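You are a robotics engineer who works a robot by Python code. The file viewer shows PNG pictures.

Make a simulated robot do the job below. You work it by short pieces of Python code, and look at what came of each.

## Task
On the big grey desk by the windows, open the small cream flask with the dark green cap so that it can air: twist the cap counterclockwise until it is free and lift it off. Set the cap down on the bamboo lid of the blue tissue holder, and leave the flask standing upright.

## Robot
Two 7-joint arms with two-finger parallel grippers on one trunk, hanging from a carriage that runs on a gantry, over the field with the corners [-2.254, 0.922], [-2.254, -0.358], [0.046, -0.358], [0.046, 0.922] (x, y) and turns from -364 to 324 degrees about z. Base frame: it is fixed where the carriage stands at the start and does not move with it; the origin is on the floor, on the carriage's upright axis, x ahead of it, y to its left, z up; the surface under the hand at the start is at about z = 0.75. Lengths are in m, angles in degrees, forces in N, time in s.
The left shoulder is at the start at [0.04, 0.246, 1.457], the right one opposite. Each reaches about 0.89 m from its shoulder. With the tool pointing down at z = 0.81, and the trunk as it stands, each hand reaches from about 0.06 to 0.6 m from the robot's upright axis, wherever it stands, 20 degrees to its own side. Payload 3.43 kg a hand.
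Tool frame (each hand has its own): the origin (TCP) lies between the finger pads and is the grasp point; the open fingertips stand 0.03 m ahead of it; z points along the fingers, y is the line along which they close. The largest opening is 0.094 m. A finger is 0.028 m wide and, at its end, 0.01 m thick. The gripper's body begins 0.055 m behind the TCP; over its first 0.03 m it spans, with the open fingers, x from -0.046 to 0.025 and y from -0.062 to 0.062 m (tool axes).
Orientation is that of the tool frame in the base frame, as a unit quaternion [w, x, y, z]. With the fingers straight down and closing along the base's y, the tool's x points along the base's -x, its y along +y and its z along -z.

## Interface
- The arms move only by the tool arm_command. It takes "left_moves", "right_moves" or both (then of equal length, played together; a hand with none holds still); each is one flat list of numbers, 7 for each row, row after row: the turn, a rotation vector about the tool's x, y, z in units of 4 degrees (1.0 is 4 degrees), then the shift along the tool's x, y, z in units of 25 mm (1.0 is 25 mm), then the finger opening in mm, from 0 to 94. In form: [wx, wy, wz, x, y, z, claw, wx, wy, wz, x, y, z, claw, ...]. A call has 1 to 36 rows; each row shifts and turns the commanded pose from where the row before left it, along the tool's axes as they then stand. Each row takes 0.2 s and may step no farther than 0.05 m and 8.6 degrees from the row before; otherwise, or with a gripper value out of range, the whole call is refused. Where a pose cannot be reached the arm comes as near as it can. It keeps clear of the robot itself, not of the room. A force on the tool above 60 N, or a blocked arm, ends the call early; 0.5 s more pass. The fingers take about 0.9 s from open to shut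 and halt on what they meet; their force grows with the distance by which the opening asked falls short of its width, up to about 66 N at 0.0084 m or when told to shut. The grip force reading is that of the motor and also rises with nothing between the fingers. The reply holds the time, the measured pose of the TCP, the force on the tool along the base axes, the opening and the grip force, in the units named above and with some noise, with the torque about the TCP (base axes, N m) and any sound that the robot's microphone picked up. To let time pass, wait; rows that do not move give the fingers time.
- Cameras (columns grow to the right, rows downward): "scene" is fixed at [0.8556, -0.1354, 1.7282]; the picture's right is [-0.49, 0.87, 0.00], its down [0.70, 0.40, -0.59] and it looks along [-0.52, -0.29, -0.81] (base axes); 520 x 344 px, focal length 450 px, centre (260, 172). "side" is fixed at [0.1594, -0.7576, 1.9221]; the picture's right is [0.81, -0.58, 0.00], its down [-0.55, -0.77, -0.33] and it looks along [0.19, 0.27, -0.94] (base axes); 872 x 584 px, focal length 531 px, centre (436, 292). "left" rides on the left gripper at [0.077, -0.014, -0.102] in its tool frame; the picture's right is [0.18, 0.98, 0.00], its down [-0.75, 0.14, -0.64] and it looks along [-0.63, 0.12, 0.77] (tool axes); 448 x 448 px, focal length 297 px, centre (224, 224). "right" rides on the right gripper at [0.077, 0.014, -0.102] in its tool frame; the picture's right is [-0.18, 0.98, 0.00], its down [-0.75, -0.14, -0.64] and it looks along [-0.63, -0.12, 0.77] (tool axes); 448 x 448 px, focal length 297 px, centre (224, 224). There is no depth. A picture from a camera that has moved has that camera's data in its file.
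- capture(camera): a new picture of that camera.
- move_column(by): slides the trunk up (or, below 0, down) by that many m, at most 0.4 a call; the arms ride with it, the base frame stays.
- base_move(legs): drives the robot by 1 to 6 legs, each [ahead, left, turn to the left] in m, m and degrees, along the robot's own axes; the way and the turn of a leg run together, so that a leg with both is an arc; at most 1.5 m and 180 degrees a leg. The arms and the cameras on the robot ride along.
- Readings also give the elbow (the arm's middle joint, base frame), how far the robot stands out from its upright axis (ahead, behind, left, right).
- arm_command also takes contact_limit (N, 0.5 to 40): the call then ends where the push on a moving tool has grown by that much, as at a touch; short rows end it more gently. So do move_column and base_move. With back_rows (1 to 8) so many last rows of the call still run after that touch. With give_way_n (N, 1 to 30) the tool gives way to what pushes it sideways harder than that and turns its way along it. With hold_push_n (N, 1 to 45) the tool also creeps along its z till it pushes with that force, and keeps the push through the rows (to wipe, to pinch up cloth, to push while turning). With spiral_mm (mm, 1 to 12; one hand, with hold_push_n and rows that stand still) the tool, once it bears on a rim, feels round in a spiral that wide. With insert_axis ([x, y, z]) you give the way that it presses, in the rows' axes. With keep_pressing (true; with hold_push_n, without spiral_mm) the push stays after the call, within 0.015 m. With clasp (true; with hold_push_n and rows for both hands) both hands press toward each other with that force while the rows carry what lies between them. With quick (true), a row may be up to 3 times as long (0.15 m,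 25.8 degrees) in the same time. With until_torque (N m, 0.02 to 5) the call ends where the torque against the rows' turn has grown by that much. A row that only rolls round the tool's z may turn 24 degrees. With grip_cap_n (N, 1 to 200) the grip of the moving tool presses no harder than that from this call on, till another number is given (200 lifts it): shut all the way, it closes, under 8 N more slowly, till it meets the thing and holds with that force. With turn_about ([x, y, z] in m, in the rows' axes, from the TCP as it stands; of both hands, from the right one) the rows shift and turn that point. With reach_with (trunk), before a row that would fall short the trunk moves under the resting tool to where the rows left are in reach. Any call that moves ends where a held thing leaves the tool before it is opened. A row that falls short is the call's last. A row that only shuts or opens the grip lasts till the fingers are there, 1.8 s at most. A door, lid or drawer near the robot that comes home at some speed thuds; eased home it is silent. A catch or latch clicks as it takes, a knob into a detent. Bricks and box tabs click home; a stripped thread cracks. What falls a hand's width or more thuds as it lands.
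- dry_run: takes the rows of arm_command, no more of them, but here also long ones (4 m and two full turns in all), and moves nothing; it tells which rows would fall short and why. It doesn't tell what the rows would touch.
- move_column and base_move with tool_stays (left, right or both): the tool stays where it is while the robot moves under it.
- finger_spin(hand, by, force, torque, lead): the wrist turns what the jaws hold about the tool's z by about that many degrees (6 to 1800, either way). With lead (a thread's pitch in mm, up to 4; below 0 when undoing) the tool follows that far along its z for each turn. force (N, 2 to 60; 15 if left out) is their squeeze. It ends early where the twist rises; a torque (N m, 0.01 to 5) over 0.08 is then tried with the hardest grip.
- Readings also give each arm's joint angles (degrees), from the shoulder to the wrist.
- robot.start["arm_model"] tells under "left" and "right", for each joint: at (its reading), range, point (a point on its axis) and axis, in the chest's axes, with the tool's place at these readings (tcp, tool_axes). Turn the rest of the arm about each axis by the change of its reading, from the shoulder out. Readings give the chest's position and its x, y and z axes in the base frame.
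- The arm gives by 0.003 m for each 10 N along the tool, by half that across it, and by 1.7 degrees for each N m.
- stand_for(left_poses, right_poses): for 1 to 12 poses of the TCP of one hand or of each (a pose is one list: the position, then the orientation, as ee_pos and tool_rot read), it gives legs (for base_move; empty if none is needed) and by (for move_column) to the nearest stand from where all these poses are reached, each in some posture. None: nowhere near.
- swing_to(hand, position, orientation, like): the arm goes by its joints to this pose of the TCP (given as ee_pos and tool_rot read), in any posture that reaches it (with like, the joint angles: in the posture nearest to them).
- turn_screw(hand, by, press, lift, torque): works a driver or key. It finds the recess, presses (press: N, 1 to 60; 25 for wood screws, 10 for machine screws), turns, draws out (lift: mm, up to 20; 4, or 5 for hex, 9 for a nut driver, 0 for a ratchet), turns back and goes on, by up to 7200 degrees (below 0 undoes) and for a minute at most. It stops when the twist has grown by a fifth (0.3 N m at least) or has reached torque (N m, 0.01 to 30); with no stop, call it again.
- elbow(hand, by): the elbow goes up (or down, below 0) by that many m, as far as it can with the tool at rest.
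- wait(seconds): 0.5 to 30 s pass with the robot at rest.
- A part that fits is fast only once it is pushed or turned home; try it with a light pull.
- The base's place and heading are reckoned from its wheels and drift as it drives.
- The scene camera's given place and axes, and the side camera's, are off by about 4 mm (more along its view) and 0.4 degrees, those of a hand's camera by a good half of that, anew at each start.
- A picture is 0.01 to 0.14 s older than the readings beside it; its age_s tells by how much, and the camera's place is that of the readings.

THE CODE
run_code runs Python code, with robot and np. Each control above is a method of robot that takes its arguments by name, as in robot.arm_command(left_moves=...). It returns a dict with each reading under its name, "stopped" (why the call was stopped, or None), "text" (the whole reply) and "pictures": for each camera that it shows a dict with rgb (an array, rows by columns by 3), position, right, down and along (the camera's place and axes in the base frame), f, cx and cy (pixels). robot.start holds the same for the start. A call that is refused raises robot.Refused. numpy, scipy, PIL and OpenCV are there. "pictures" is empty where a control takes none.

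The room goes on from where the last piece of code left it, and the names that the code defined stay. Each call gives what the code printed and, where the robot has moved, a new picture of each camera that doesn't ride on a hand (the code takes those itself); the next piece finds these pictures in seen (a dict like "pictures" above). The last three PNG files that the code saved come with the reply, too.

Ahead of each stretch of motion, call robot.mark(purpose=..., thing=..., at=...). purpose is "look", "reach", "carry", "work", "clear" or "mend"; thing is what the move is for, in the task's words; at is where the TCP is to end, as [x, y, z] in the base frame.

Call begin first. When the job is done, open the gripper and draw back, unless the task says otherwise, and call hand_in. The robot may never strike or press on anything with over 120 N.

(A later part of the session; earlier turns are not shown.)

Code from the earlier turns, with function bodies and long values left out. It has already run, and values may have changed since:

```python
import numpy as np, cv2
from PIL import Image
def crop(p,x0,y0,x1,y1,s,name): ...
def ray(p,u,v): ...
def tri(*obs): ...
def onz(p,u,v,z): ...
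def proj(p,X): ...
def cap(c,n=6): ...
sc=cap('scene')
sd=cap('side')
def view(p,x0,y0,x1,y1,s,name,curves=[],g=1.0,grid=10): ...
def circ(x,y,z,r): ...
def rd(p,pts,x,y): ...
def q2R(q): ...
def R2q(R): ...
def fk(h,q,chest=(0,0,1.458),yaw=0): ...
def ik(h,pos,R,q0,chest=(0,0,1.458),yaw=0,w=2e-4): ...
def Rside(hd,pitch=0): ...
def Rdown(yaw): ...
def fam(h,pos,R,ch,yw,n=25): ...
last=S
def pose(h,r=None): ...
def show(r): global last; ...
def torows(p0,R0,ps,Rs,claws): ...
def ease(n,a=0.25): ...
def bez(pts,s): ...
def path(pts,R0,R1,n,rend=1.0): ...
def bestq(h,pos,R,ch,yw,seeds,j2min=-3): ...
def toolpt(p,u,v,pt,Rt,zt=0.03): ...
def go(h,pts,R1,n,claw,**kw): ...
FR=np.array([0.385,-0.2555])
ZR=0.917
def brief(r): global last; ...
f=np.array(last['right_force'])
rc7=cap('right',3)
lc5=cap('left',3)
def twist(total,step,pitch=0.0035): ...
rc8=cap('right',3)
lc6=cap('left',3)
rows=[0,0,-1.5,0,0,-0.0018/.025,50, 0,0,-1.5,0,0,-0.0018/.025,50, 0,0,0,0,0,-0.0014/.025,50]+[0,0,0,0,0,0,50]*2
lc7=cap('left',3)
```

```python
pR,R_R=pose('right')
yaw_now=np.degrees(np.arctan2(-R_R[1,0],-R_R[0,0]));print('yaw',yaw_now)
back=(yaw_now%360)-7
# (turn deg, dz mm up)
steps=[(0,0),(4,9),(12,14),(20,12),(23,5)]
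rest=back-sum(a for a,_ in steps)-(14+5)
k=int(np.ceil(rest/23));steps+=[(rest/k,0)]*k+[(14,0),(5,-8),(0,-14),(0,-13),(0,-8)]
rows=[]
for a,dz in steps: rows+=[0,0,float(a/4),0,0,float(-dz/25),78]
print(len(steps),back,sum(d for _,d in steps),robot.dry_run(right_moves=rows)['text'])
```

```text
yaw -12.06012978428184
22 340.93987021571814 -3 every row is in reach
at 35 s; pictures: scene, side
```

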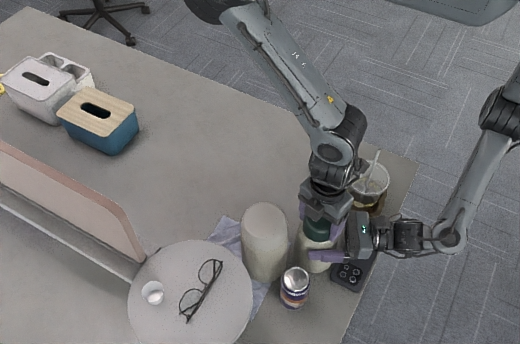

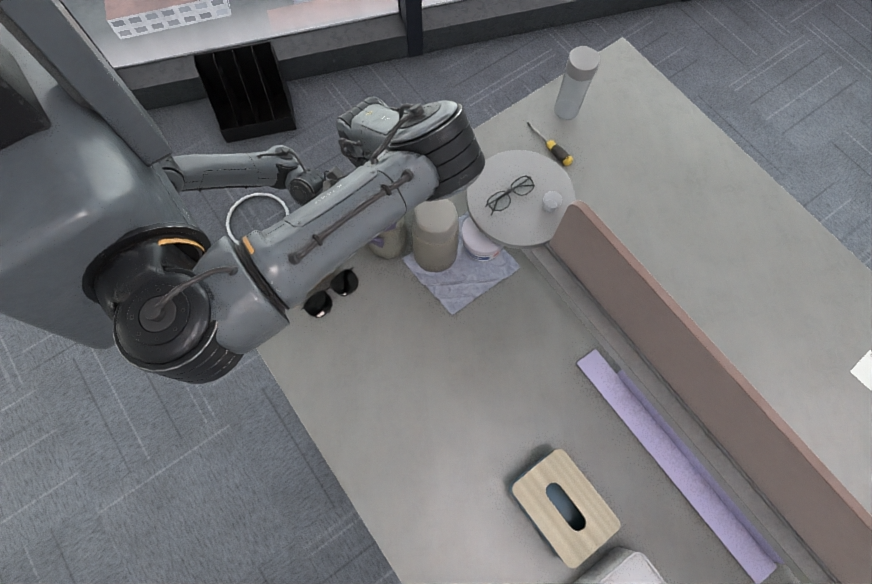

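```python
robot.mark(purpose='reach',thing='dark green cap',at=[0.386,-0.256,0.921])
try:
    r=robot.arm_command(right_moves=rows)
except robot.Refused as e:
    print('refused',e)
    steps=[(0,0),(3,9),(8,16),(8.4,15)]
    rest=back-sum(a for a,_ in steps)-(14+5)
    k=int(np.ceil(rest/23));steps+=[(rest/k,0)]*k+[(14,0),(5,-8),(0,-14),(0,-13),(0,-8)]
    rows=[]
    for a,dz in steps: rows+=[0,0,float(a/4),0,0,float(-dz/25),78]
    r=robot.arm_command(right_moves=rows)
brief(r)
rc9=cap('right',3);lc8=cap('left',3)
x,y=0.3845,-0.2555
C=[circ(x,y,0.925,0.026),circ(x,y,0.918,0.032),circ(x,y,0.8845,0.034)]
view(rc9,0,0,448,448,2,'a.png',C,g=0.7,grid=50)
view(lc8,0,0,448,448,2,'b.png',g=0.8,grid=50)
```

```text
refused row 3 steps farther than a row can; nothing moved
t 41.0 stopped None
  left [ 0.3828 -0.2502  0.8548] F [0.6, -0.3, 0.4] None T [0.01, 0.0, 0.05] w 0.091 65.9 j7 150.5
  right [ 0.3855 -0.2568  0.9206] F [-1.0, 0.5, 0.2] None T [-0.01, 0.0, 0.03] w 0.0779 0.2 j7 163.2
   ["right joints allow a turn about the tool's z of: [10.0, -360.0]"]
at 41 s; pictures: scene, side, a.png, b.png
```

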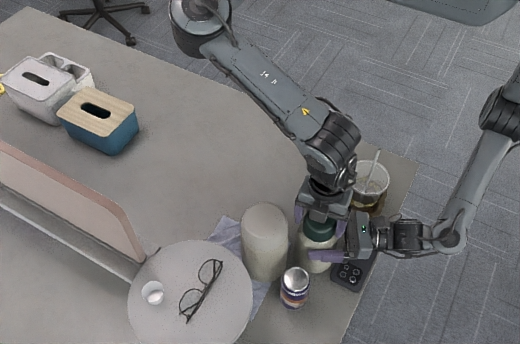

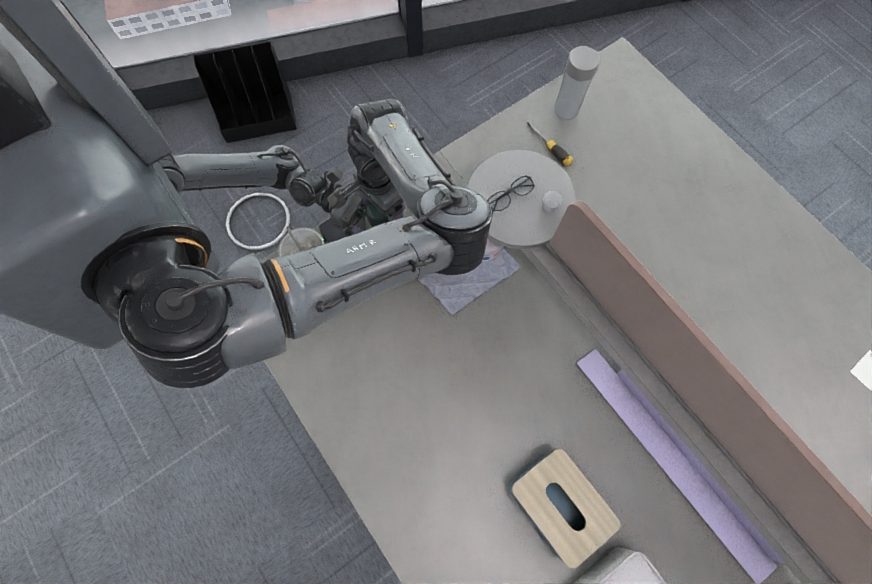

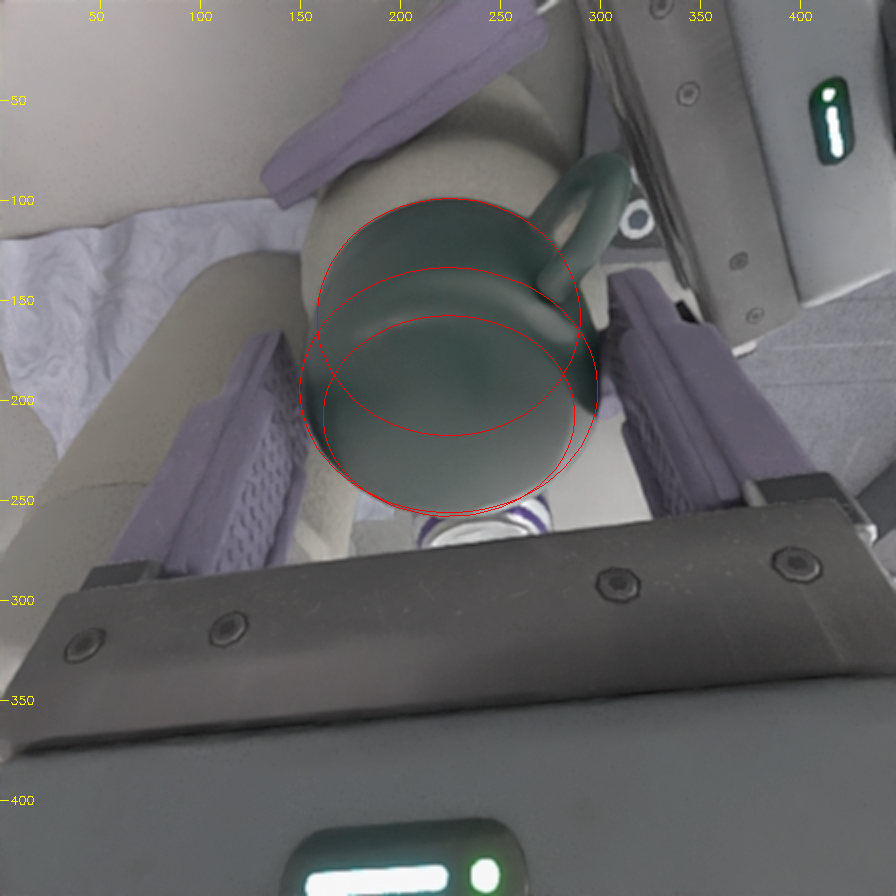

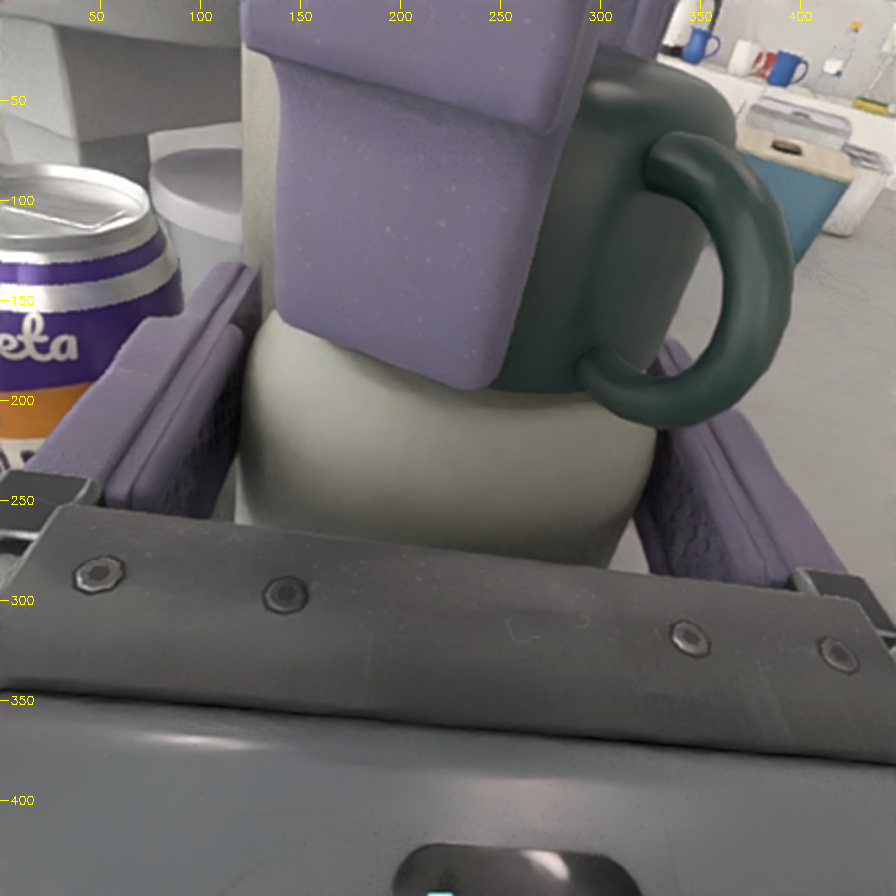

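```python
robot.mark(purpose='work',thing='dark green cap',at=[0.386,-0.256,0.926])
brief(robot.arm_command(right_moves=[0,0,0,0,0,0,50]))
rows=twist(215,16,pitch=0.0095)+[0,0,0,0,0,0,50]*2
try: r=robot.arm_command(right_moves=rows,until_torque=1.0)
except robot.Refused as e:
    print('refused',e);r=robot.arm_command(right_moves=twist(215,8.4,pitch=0.0095)+[0,0,0,0,0,0,50]*2,until_torque=1.0)
brief(r)
lc9=cap('left',3)
view(lc9,0,0,448,448,2,'b.png',g=0.8,grid=50)
```

```text
t 41.8 stopped None
  left [ 0.3828 -0.2502  0.8548] F [-0.2, 0.1, -0.3] [0.19, -0.49, -0.17] T [0.09, 0.0, 0.01] w 0.091 66.1 j7 150.5
  right [ 0.3856 -0.2565  0.9207] F [-0.2, 0.7, 0.2] [0.17, 0.06, -0.18] T [-0.02, 0.0, 0.02] w 0.0678 65.8 j7 163.2
   ["right joints allow a turn about the tool's z of: [10.0, -360.0]"]
t 45.2 stopped None
  left [ 0.3829 -0.2501  0.8549] F [0.5, -0.5, -0.1] [-0.48, -0.13, 0.26] T [0.03, -0.04, -0.06] w 0.091 65.9 j7 150.7
  right [ 0.3872 -0.2549  0.9272] F [1.2, -0.2, -0.4] [-0.18, -0.18, -0.67] T [0.01, -0.01, -0.02] w 0.0678 66.0 j7 -40.8
   ["right joints allow a turn about the tool's z of: [230.0, -140.0]"]
at 45 s; pictures: scene, side, b.png
```

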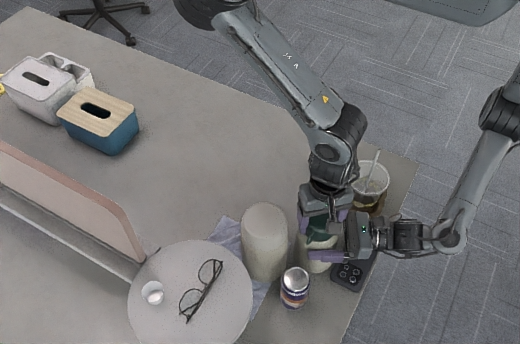

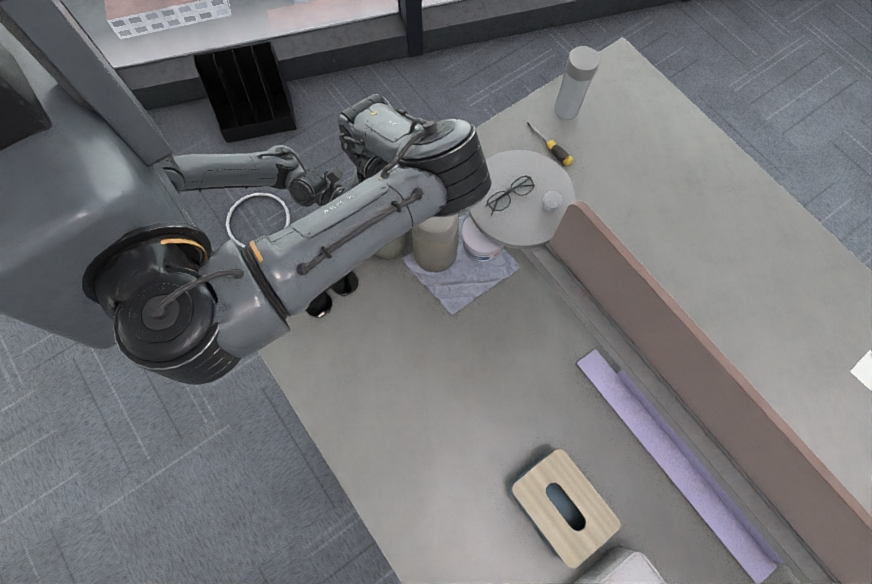

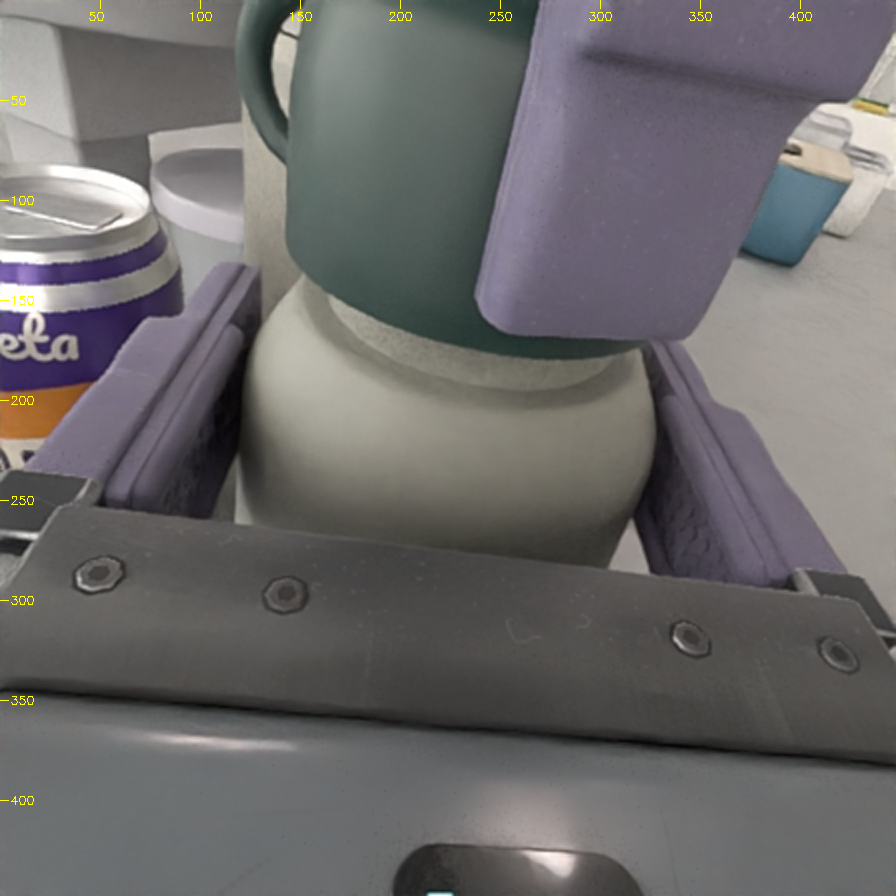

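```python
def lidmask(p,box):
    x0,y0,x1,y1=box;s=6
    im=cv2.resize(p['rgb'][y0:y1,x0:x1],None,fx=s,fy=s,interpolation=cv2.INTER_CUBIC).astype(int)
    m=((im[...,0]-im[...,2]>14)&(im[...,0]>120)).astype(np.uint8)
    m=cv2.morphologyEx(m,cv2.MORPH_OPEN,np.ones((5,5),np.uint8))
    cs,hh=cv2.findContours(m,cv2.RETR_CCOMP,cv2.CHAIN_APPROX_NONE);cs=sorted(cs,key=cv2.contourArea,reverse=True)
    return [(c[:,0,:]+.5)/s+[x0,y0] for c in cs[:2]]
cs1=lidmask(sc,(45,75,150,145));cs2=lidmask(sd,(500,440,630,575))
for z in (0.84,0.848,0.856):
    for nm,p,cs in(('scene',sc,cs1),('side',sd,cs2)):
        o=[]
        for c in cs:
            W=np.array([onz(p,u,v,z)[:2] for u,v in c[::4]]);r=cv2.minAreaRect((W*1000).astype(np.float32));o.append(np.r_[r[0],r[1],r[2]].round(1))
        print(z,nm,o)
pR,R_R=pose('right');print(pR,np.degrees(np.arctan2(-R_R[1,0],-R_R[0,0])),last['right_joint angles'])
print('white box',tri((sc,5,88),(sd,578,578)), onz(sd,635,552,0.86),onz(sd,600,580,0.86))
print('divider',onz(sd,580,205,1.0),onz(sd,872,520,1.0),onz(sd,583,360,0.76),onz(sd,765,580,0.76))
```

```text
0.84 scene [array([ 324. , -952.5,  134.7,  185.4,    1.4]), array([ 325.9, -950.2,   33.7,   98.1,    1.2])]
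0.84 side [array([ 328.1, -944.1,  132.3,  181.9,    0.5]), array([ 327.4, -943.9,   34.4,   98.7,    1.8])]
0.848 scene [array([ 328.8, -945.1,  133.5,  183.7,    1.4]), array([ 330.6, -942.8,   33.4,   97.2,    1.1])]
0.848 side [array([ 326.9, -942.7,  131.4,  180.5,    0.5]), array([ 326.2, -942.5,   34.2,   98. ,    1.7])]
0.856 scene [array([ 333.5, -937.8,  132.2,  182. ,    1.4]), array([ 335.3, -935.5,   33.1,   96.3,    1.1])]
0.856 side [array([ 325.6, -941.3,  130.4,  179.2,    0.5]), array([ 325. , -941.2,   33.9,   97.3,    1.8])]
[ 0.3872 -0.2549  0.9272] -137.69467105523478 [89.6, 2.4, -127.2, 95.4, -53.0, -3.6, -40.8]
white box (array([ 0.344 , -1.0933,  0.8907]), [0.097, 0.097]) [ 0.3769 -1.0723  0.86  ] [ 0.2954 -1.0694  0.86  ]
divider [ 0.6793 -0.5148  1.    ] [ 0.688  -1.2176  1.    ] [ 0.5669 -0.7492  0.76  ] [ 0.5697 -1.2863  0.76  ]
at 45 s; pictures: none, as the robot has not moved
```

```python
T=np.array([0.306,-0.897])
robot.mark(purpose='carry',thing='dark green cap',at=[*map(float,T),0.885])
rows=[]
for s in [3,5,5,5,5,5]: rows+=[0,0,0,0,0,-s/25,50]
brief(robot.arm_command(right_moves=rows,contact_limit=5))
if not last['stopped'] and abs(last['right_force'][2])<3:
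    pR,R_R=pose('right')
    yw=np.degrees(np.arctan2(-R_R[1,0],-R_R[0,0]))
    R1=Rdown(yw-30)
    n=24
    ps,Rs=path([pR,pR+[0,0,0.11],pR+[-0.03,0.0,0.11],[0.29,-0.5,1.03],[0.306,-0.87,1.03],[*T,0.935]],R_R,R1,n)
    rows=torows(pR,R_R,ps,Rs,[50]*n)
    for p in ps: print(p,'tall dist',round(np.linalg.norm(p[:2]-[0.455,-0.348]),3),'capbottom',round(p[2]-0.037,3))
    print(np.linalg.norm(np.array(rows).reshape(-1,7)[:,3:6],axis=1)*25)
    print(robot.dry_run(right_moves=rows)['text'])
lc10=cap('left',3)
view(lc10,0,0,448,448,2,'b.png',g=0.8,grid=50)
```

```text
t 46.8 stopped None
  left [ 0.3829 -0.2501  0.8549] F [-1.0, -0.6, -1.1] None T [-0.03, -0.08, -0.01] w 0.091 65.7 j7 150.7
  right [ 0.3856 -0.2547  0.9562] F [-0.1, 0.0, -1.4] None T [0.01, 0.02, -0.01] w 0.0678 66.0 j7 -38.8
   ["right joints allow a turn about the tool's z of: [220.0, -140.0]"]
[ 0.3856 -0.2547  0.9626] tall dist 0.116 capbottom 0.926
[ 0.3853 -0.2548  0.9728] tall dist 0.116 capbottom 0.936
[ 0.3845 -0.2552  0.9858] tall dist 0.117 capbottom 0.949
[ 0.3827 -0.2569  1.0003] tall dist 0.116 capbottom 0.963
[ 0.3794 -0.2612  1.0148] tall dist 0.115 capbottom 0.978
[ 0.3746 -0.2702  1.027 ] tall dist 0.112 capbottom 0.99
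[ 0.3686 -0.2845  1.0357] tall dist 0.107 capbottom 0.999
[ 0.3617 -0.3046  1.0413] tall dist 0.103 capbottom 1.004
[ 0.3543 -0.331   1.0443] tall dist 0.102 capbottom 1.007
[ 0.3465 -0.3638  1.0452] tall dist 0.11 capbottom 1.008
[ 0.3388 -0.4029  1.0442] tall dist 0.128 capbottom 1.007
[ 0.3314 -0.4476  1.0417] tall dist 0.159 capbottom 1.005
[ 0.3246 -0.4972  1.0378] tall dist 0.198 capbottom 1.001
[ 0.3186 -0.5507  1.0328] tall dist 0.244 capbottom 0.996
[ 0.3137 -0.6068  1.0266] tall dist 0.295 capbottom 0.99
[ 0.3099 -0.6638  1.0191] tall dist 0.348 capbottom 0.982
[ 0.3072 -0.7197  1.0103] tall dist 0.4 capbottom 0.973
[ 0.3057 -0.7725  0.9998] tall dist 0.45 capbottom 0.963
[ 0.3052 -0.8196  0.9872] tall dist 0.495 capbottom 0.95
[ 0.3053 -0.8549  0.9737] tall dist 0.529 capbottom 0.937
[ 0.3056 -0.877   0.9607] tall dist 0.55 capbottom 0.924
[ 0.3059 -0.8892  0.9494] tall dist 0.561 capbottom 0.912
[ 0.306  -0.8949  0.9405] tall dist 0.567 capbottom 0.904
[ 0.306 -0.897  0.935] tall dist 0.569 capbottom 0.898
[ 6.372  10.2278 13.0685 14.7036 15.4585 15.9231 17.7032 22.0067 27.6305 33.7296 39.776  45.391  50.2591 54.0932 56.6201 57.5777 56.7186 53.8255 48.753
 37.7785 25.6693 16.6967 10.5131  5.8828]
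every row is in reach
at 47 s; pictures: scene, side, b.png
```

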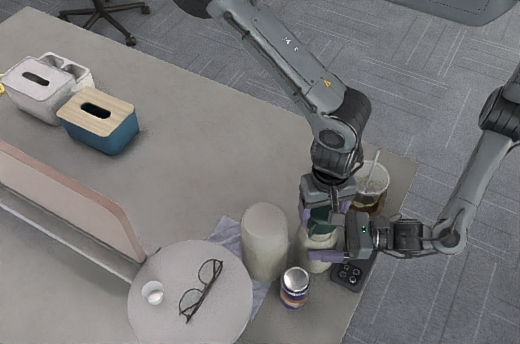

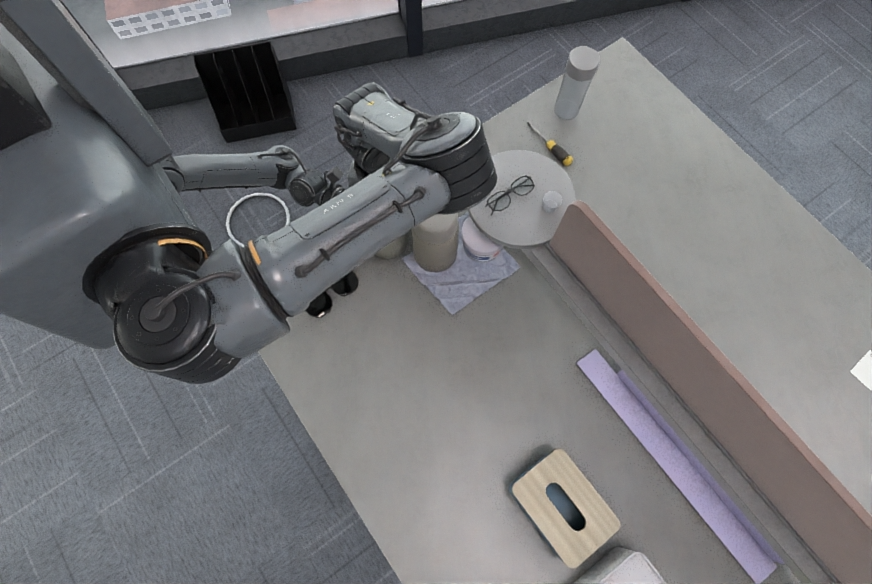

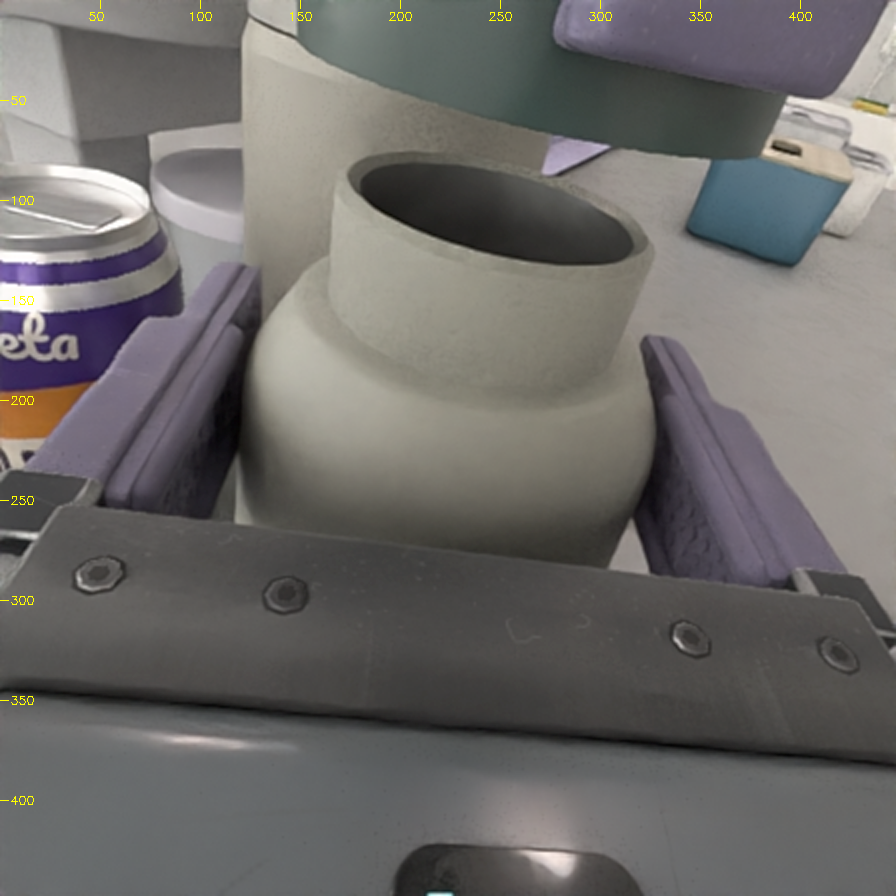

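```python
n=29
ps,Rs=path([pR,pR+[0,0,0.11],pR+[-0.03,0.0,0.11],[0.29,-0.5,1.03],[0.306,-0.87,1.03],[*T,0.925]],R_R,R1,n)
rows=torows(pR,R_R,ps,Rs,[50]*n)
print(np.linalg.norm(np.array(rows).reshape(-1,7)[:,3:6],axis=1).max()*25,robot.dry_run(right_moves=rows)['text'])
brief(robot.arm_command(right_moves=rows))
print(last['chest position'],last['right_joint angles'])
rc10=cap('right',4);pR,R_R=pose('right')
def rect(cx,cy,w,h,z): return np.array([[cx+a*w/2,cy+b*h/2,z] for a,b in[(-1,-1),(-1,1),(1,1),(1,-1),(-1,-1)]])
C=[rect(0.328,-0.943,0.132,0.181,0.848),rect(0.328,-0.943,0.034,0.098,0.848),circ(pR[0],pR[1],0.848,0.034)]
view(rc10,0,0,448,448,2,'a.png',C,g=0.8,grid=50)
sc2=cap('scene',4);view(sc2,30,30,170,170,6,'b.png',C,g=0.8)
```

```text
47.68064159467694 every row is in reach
t 53.0 stopped None
  left [ 0.3828 -0.25    0.8549] F [-0.6, 0.1, -0.4] None T [0.01, 0.0, -0.04] w 0.091 66.1 j7 150.9
  right [ 0.3082 -0.8969  0.9249] F [-0.3, -0.2, -0.8] None T [-0.01, -0.01, -0.04] w 0.0678 66.1 j7 -105.0
   ["right joints allow a turn about the tool's z of: [280.0, -70.0]"]
[-0.0008, -0.2438, 1.3868] [88.3, 84.4, -128.4, 79.3, -50.5, 6.9, -105.0]
at 53 s; pictures: scene, side, a.png, b.png
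```

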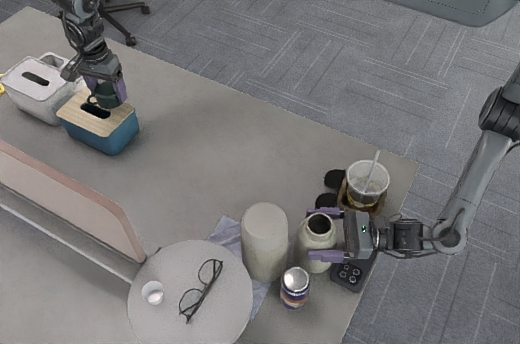

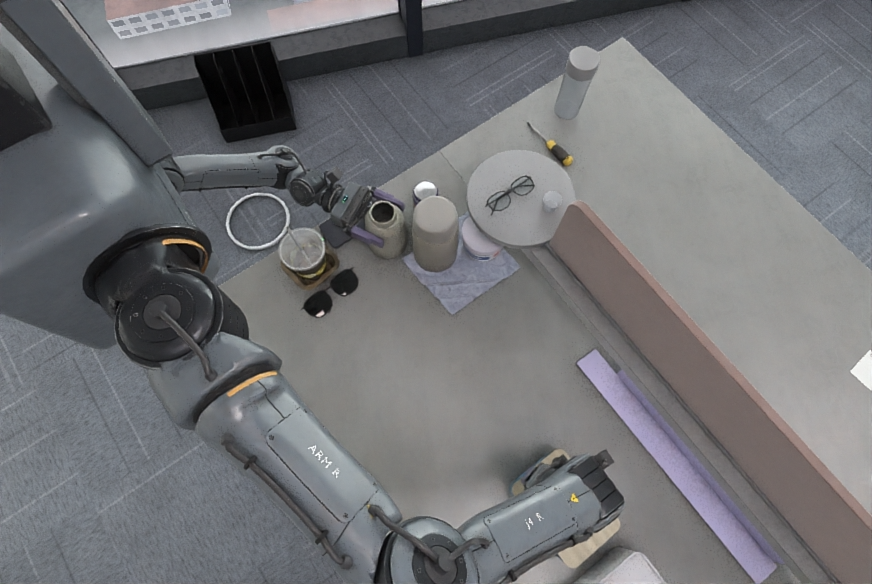

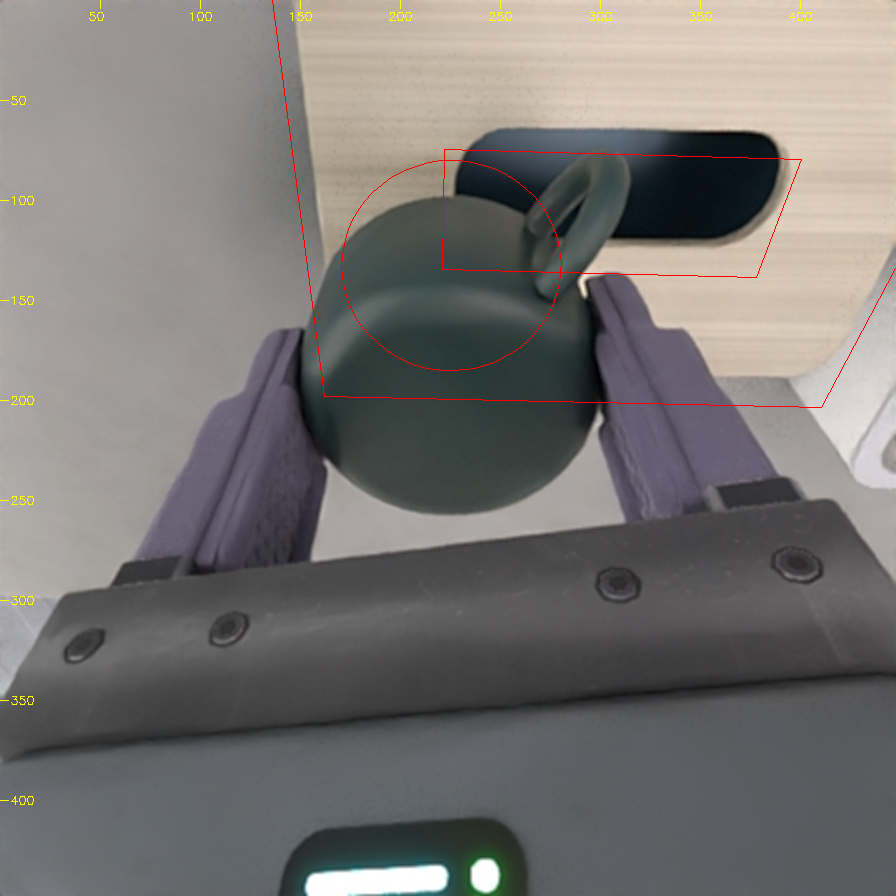

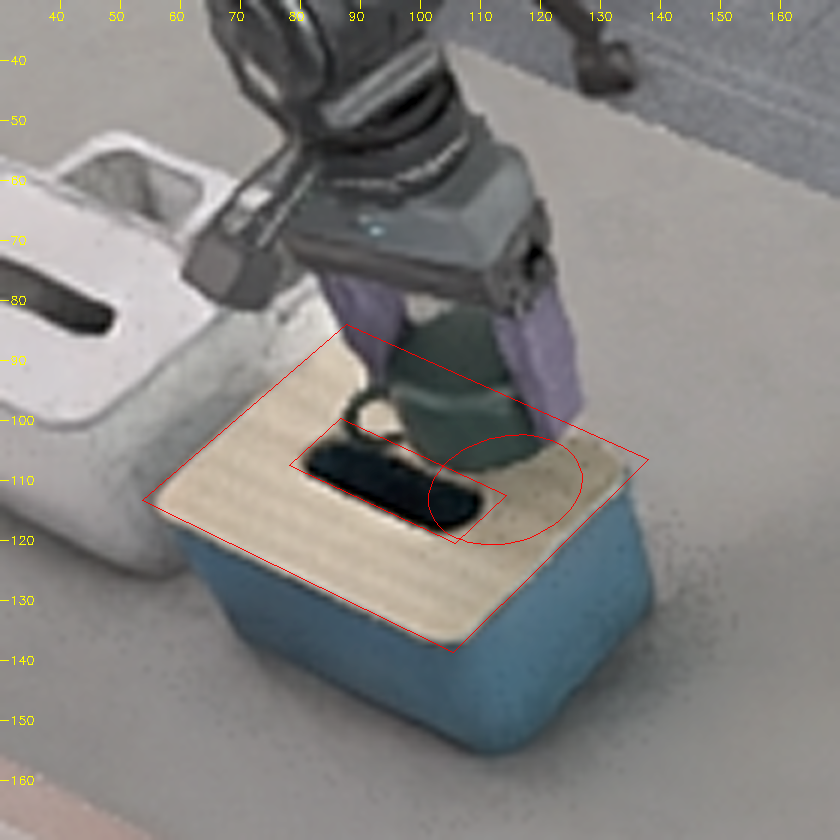

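```python
for z in (0.84,0.844,0.848):
    print(z,'slot ends',onz(rc10,227.5,92,z),onz(rc10,393,92,z),'slot sides',onz(rc10,310,64,z),onz(rc10,330,121,z),'near edge',onz(rc10,148,10,z),onz(rc10,160,120,z),'-x edge',onz(rc10,380,188,z))
print(tri((rc10,311,92),(sc,96,110.3),(sd,565.7,506.5)))
```

```text
0.84 slot ends [ 0.3336 -0.8974  0.84  ] [ 0.3362 -0.9948  0.84  ] slot sides [ 0.3497 -0.9428  0.84  ] [ 0.3181 -0.9622  0.84  ] near edge [ 0.3719 -0.8559  0.84  ] [ 0.3158 -0.8557  0.84  ] -x edge [ 0.2697 -1.0114  0.84  ]
0.844 slot ends [ 0.3348 -0.8973  0.844 ] [ 0.3373 -0.9926  0.844 ] slot sides [ 0.3505 -0.9418  0.844 ] [ 0.3196 -0.9607  0.844 ] near edge [ 0.3722 -0.8568  0.844 ] [ 0.3174 -0.8565  0.844 ] -x edge [ 0.2722 -1.0089  0.844 ]
0.848 slot ends [ 0.3359 -0.8973  0.848 ] [ 0.3384 -0.9904  0.848 ] slot sides [ 0.3513 -0.9407  0.848 ] [ 0.3211 -0.9592  0.848 ] near edge [ 0.3725 -0.8576  0.848 ] [ 0.3189 -0.8574  0.848 ] -x edge [ 0.2748 -1.0064  0.848 ]
(array([ 0.33 , -0.945,  0.843]), [0.0057, 0.0033, 0.0031])
at 53 s; pictures: none, as the robot has not moved
```

```python
T=np.array([0.3135,-0.9005])
robot.mark(purpose='carry',thing='dark green cap',at=[*map(float,T),0.878])
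pR,R_R=pose('right')
ps=[np.r_[pR[:2]+(T-pR[:2])*a,z] for a,z in[(0.4,0.917),(0.85,0.904),(1,0.895)]]
brief(robot.arm_command(right_moves=torows(pR,R_R,ps,[R_R]*3,[50]*3)))
rows=[]
for s in [4,4,3,2.5,2,2,2,2,2,2]: rows+=[0,0,0,0,0,s/25,50]
brief(robot.arm_command(right_moves=rows,contact_limit=2.5))
rc11=cap('right',3);view(rc11,0,0,448,448,2,'a.png',g=0.8,grid=50)
sc2=cap('scene',4);view(sc2,30,30,170,170,6,'b.png',g=0.8)
```

```text
t 54.1 stopped None
  left [ 0.3828 -0.2501  0.8549] F [0.1, 0.5, 0.7] None T [-0.03, -0.01, -0.05] w 0.091 65.9 j7 150.9
  right [ 0.3119 -0.9011  0.8932] F [-0.3, 0.2, -0.3] None T [0.01, -0.01, -0.03] w 0.0678 66.2 j7 -102.7
   ["right joints allow a turn about the tool's z of: [280.0, -70.0]"]
t 55.8 stopped stopped in row 6 (right hand): the force on the tool changed by as much as was asked; the commanded pose now lies on the row's line, as far along as the tool got
  left [ 0.3828 -0.25    0.8549] F [0.4, -0.6, 0.2] None T [0.01, -0.05, 0.04] w 0.091 66.1 j7 150.9
  right [ 0.3126 -0.9     0.8812] F [-0.7, 0.1, -0.1] None T [-0.02, -0.02, 0.0] w 0.0678 65.7 j7 -102.8
   ["right joints allow a turn about the tool's z of: [280.0, -70.0]", "stopped in row 6 (right hand): the force on the tool changed by as much as was asked; the commanded pose now lies on the row's line, as far along as the tool got"]
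at 56 s; pictures: scene, side, a.png, b.png
```

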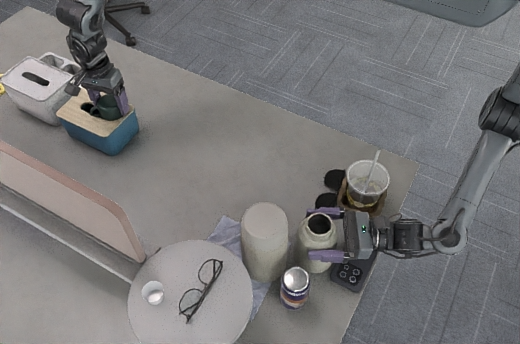

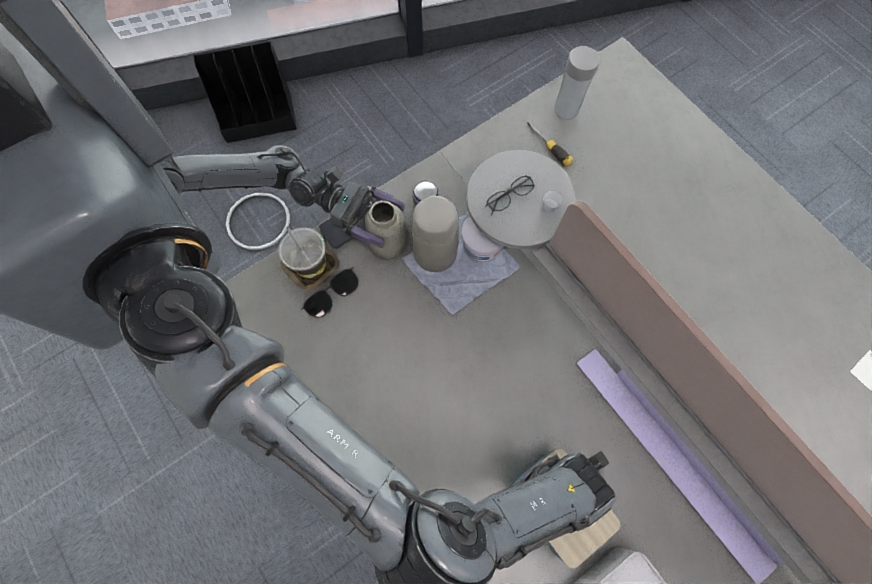

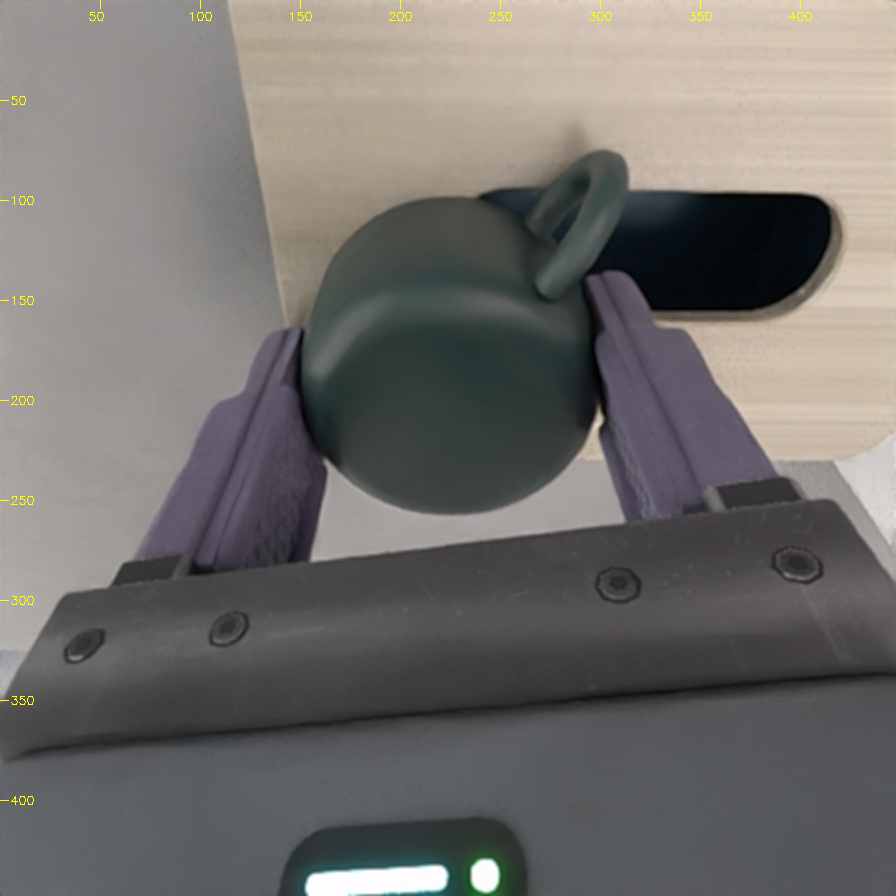

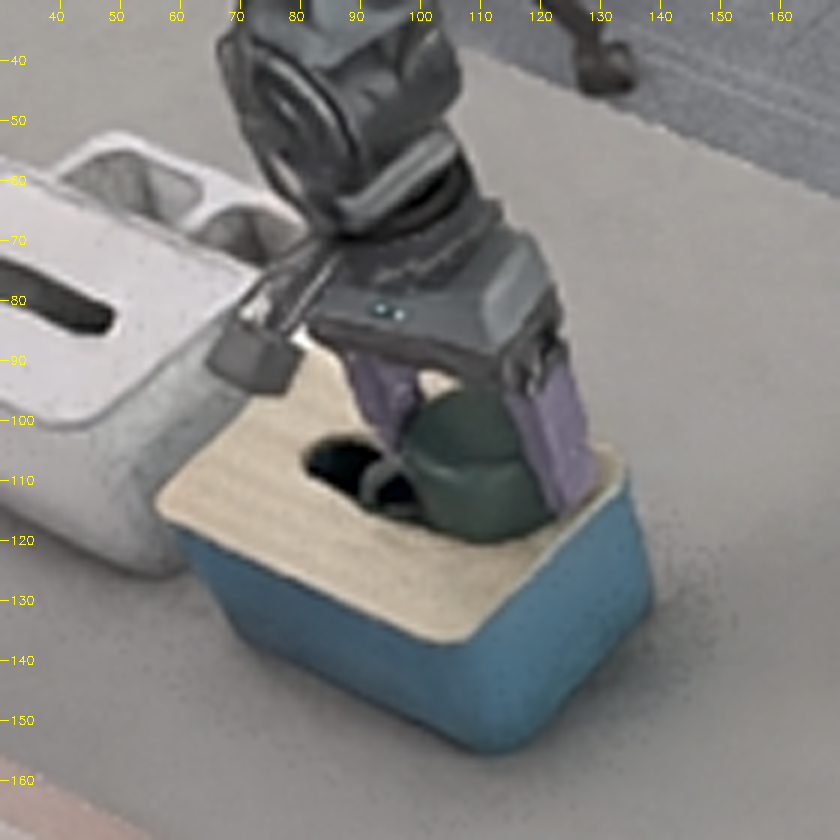

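```python
pL,R_L=pose('left');pR,R_R=pose('right')
robot.mark(purpose='clear',thing='dark green cap and small cream flask',at=[float(pR[0]),float(pR[1]),float(pR[2]+0.115)])
sl=[0,0,2,4,6,8,10,13,16,18,18,14,6];sr=[0,0,3,6,9,12,14,16,16,15,12,8,4]
rl=[];rr=[]
for a,b in zip(sl,sr):
    rl+=[0,0,0,0,0,-a/25,94];rr+=[0,0,0,0,0,-b/25,90]
t=robot.dry_run(left_moves=rl,right_moves=rr)['text'];print(t)
if t.startswith('every'): brief(robot.arm_command(left_moves=rl,right_moves=rr))
rc12=cap('right',3);view(rc12,0,0,448,448,2,'a.png',g=0.8,grid=50)
lc12=cap('left',3)
x,y=0.384,-0.254
view(lc12,0,0,448,448,2,'b.png',[circ(x,y,0.866,0.043),circ(x,y,0.80,0.0475),circ(x,y,0.757,0.046)],g=0.8,grid=50)
sc3=cap('scene',4)
Image.fromarray(np.vstack([cv2.resize(sc['rgb'],None,fx=2,fy=2,interpolation=cv2.INTER_CUBIC),cv2.resize(sc3['rgb'],None,fx=2,fy=2,interpolation=cv2.INTER_CUBIC)])).save('c.png')
```

```text
every row is in reach
t 59.2 stopped None
  left [ 0.3281 -0.1471  0.854 ] F [0.3, 0.2, 0.0] None T [0.0, 0.02, -0.02] w 0.0941 0.0 j7 152.4
  right [ 0.3122 -0.9015  0.9949] F [0.0, -0.8, -0.4] None T [0.03, -0.01, 0.02] w 0.0897 0.0 j7 -109.3
   ["left joints allow a turn about the tool's z of: [360.0, -20.0]", "right joints allow a turn about the tool's z of: [280.0, -60.0]"]
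at 59 s; pictures: scene, side, a.png, b.png, c.png
```

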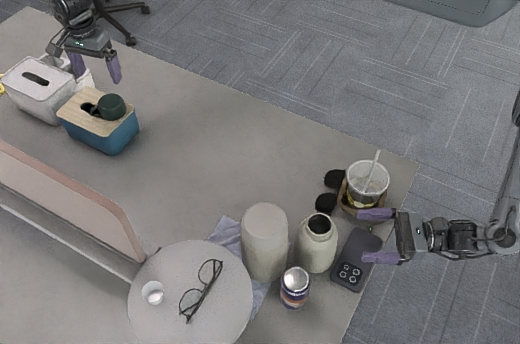

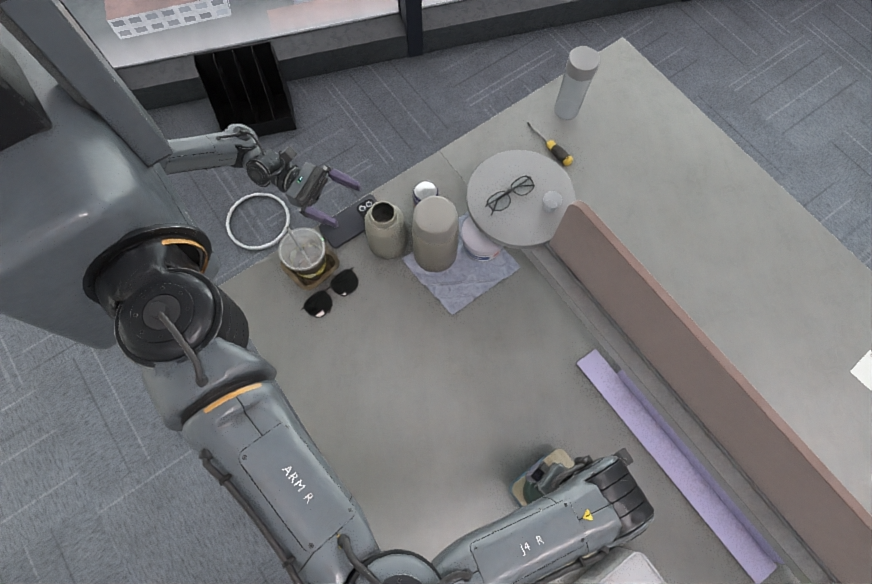

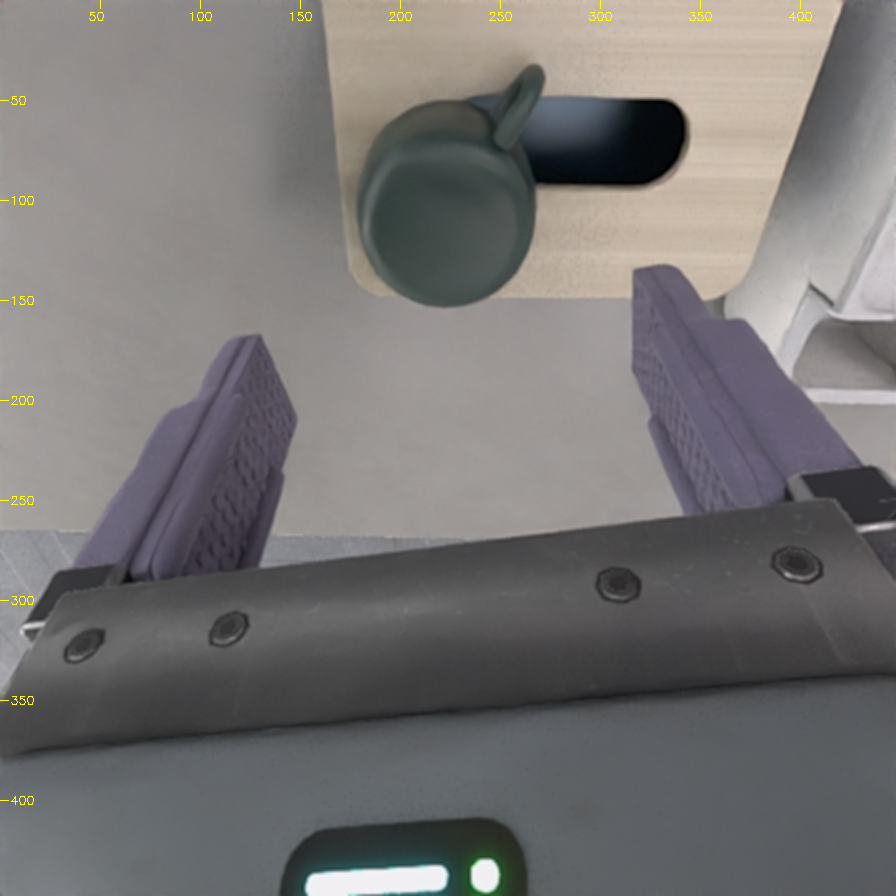

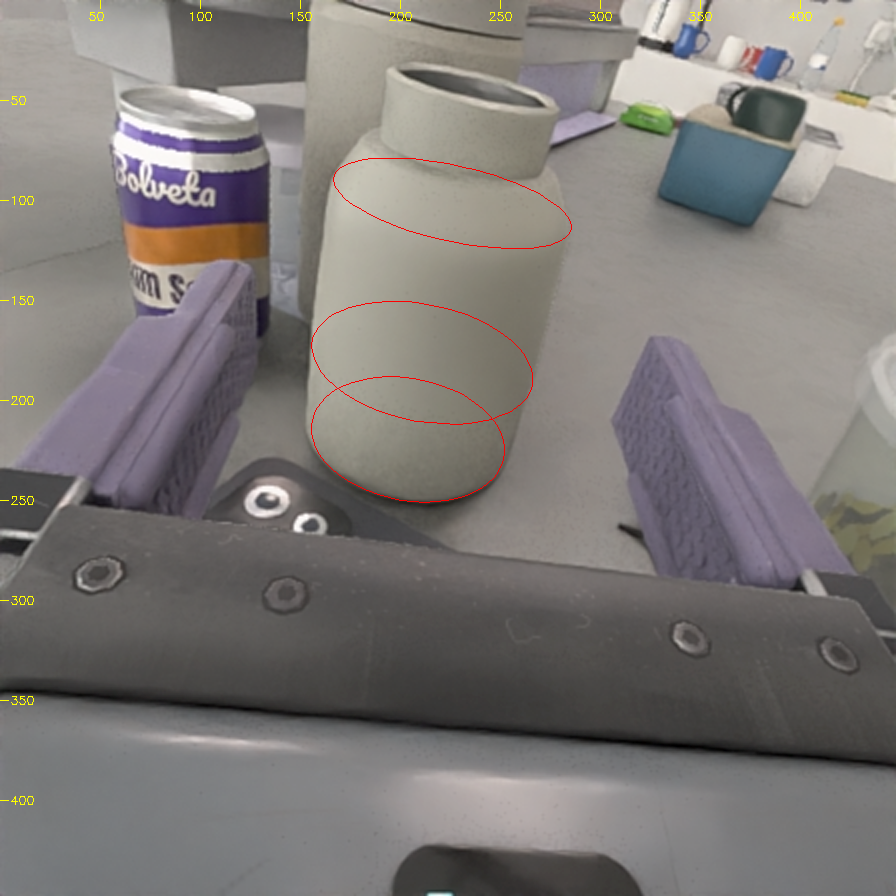

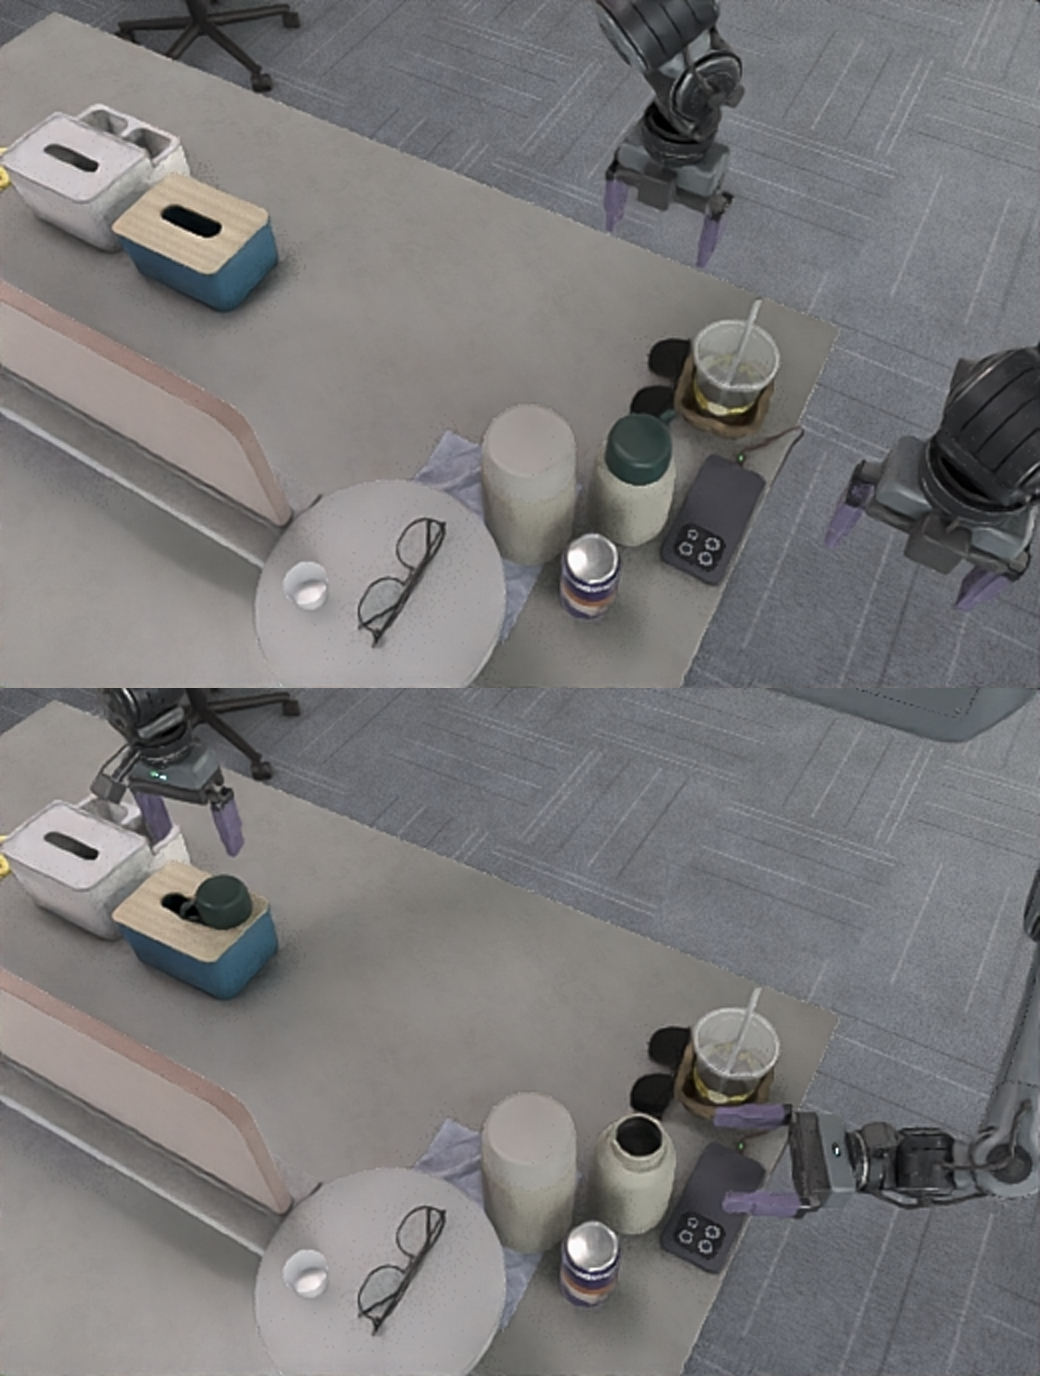

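Request:
hand_in()

```text
Handed in.
```

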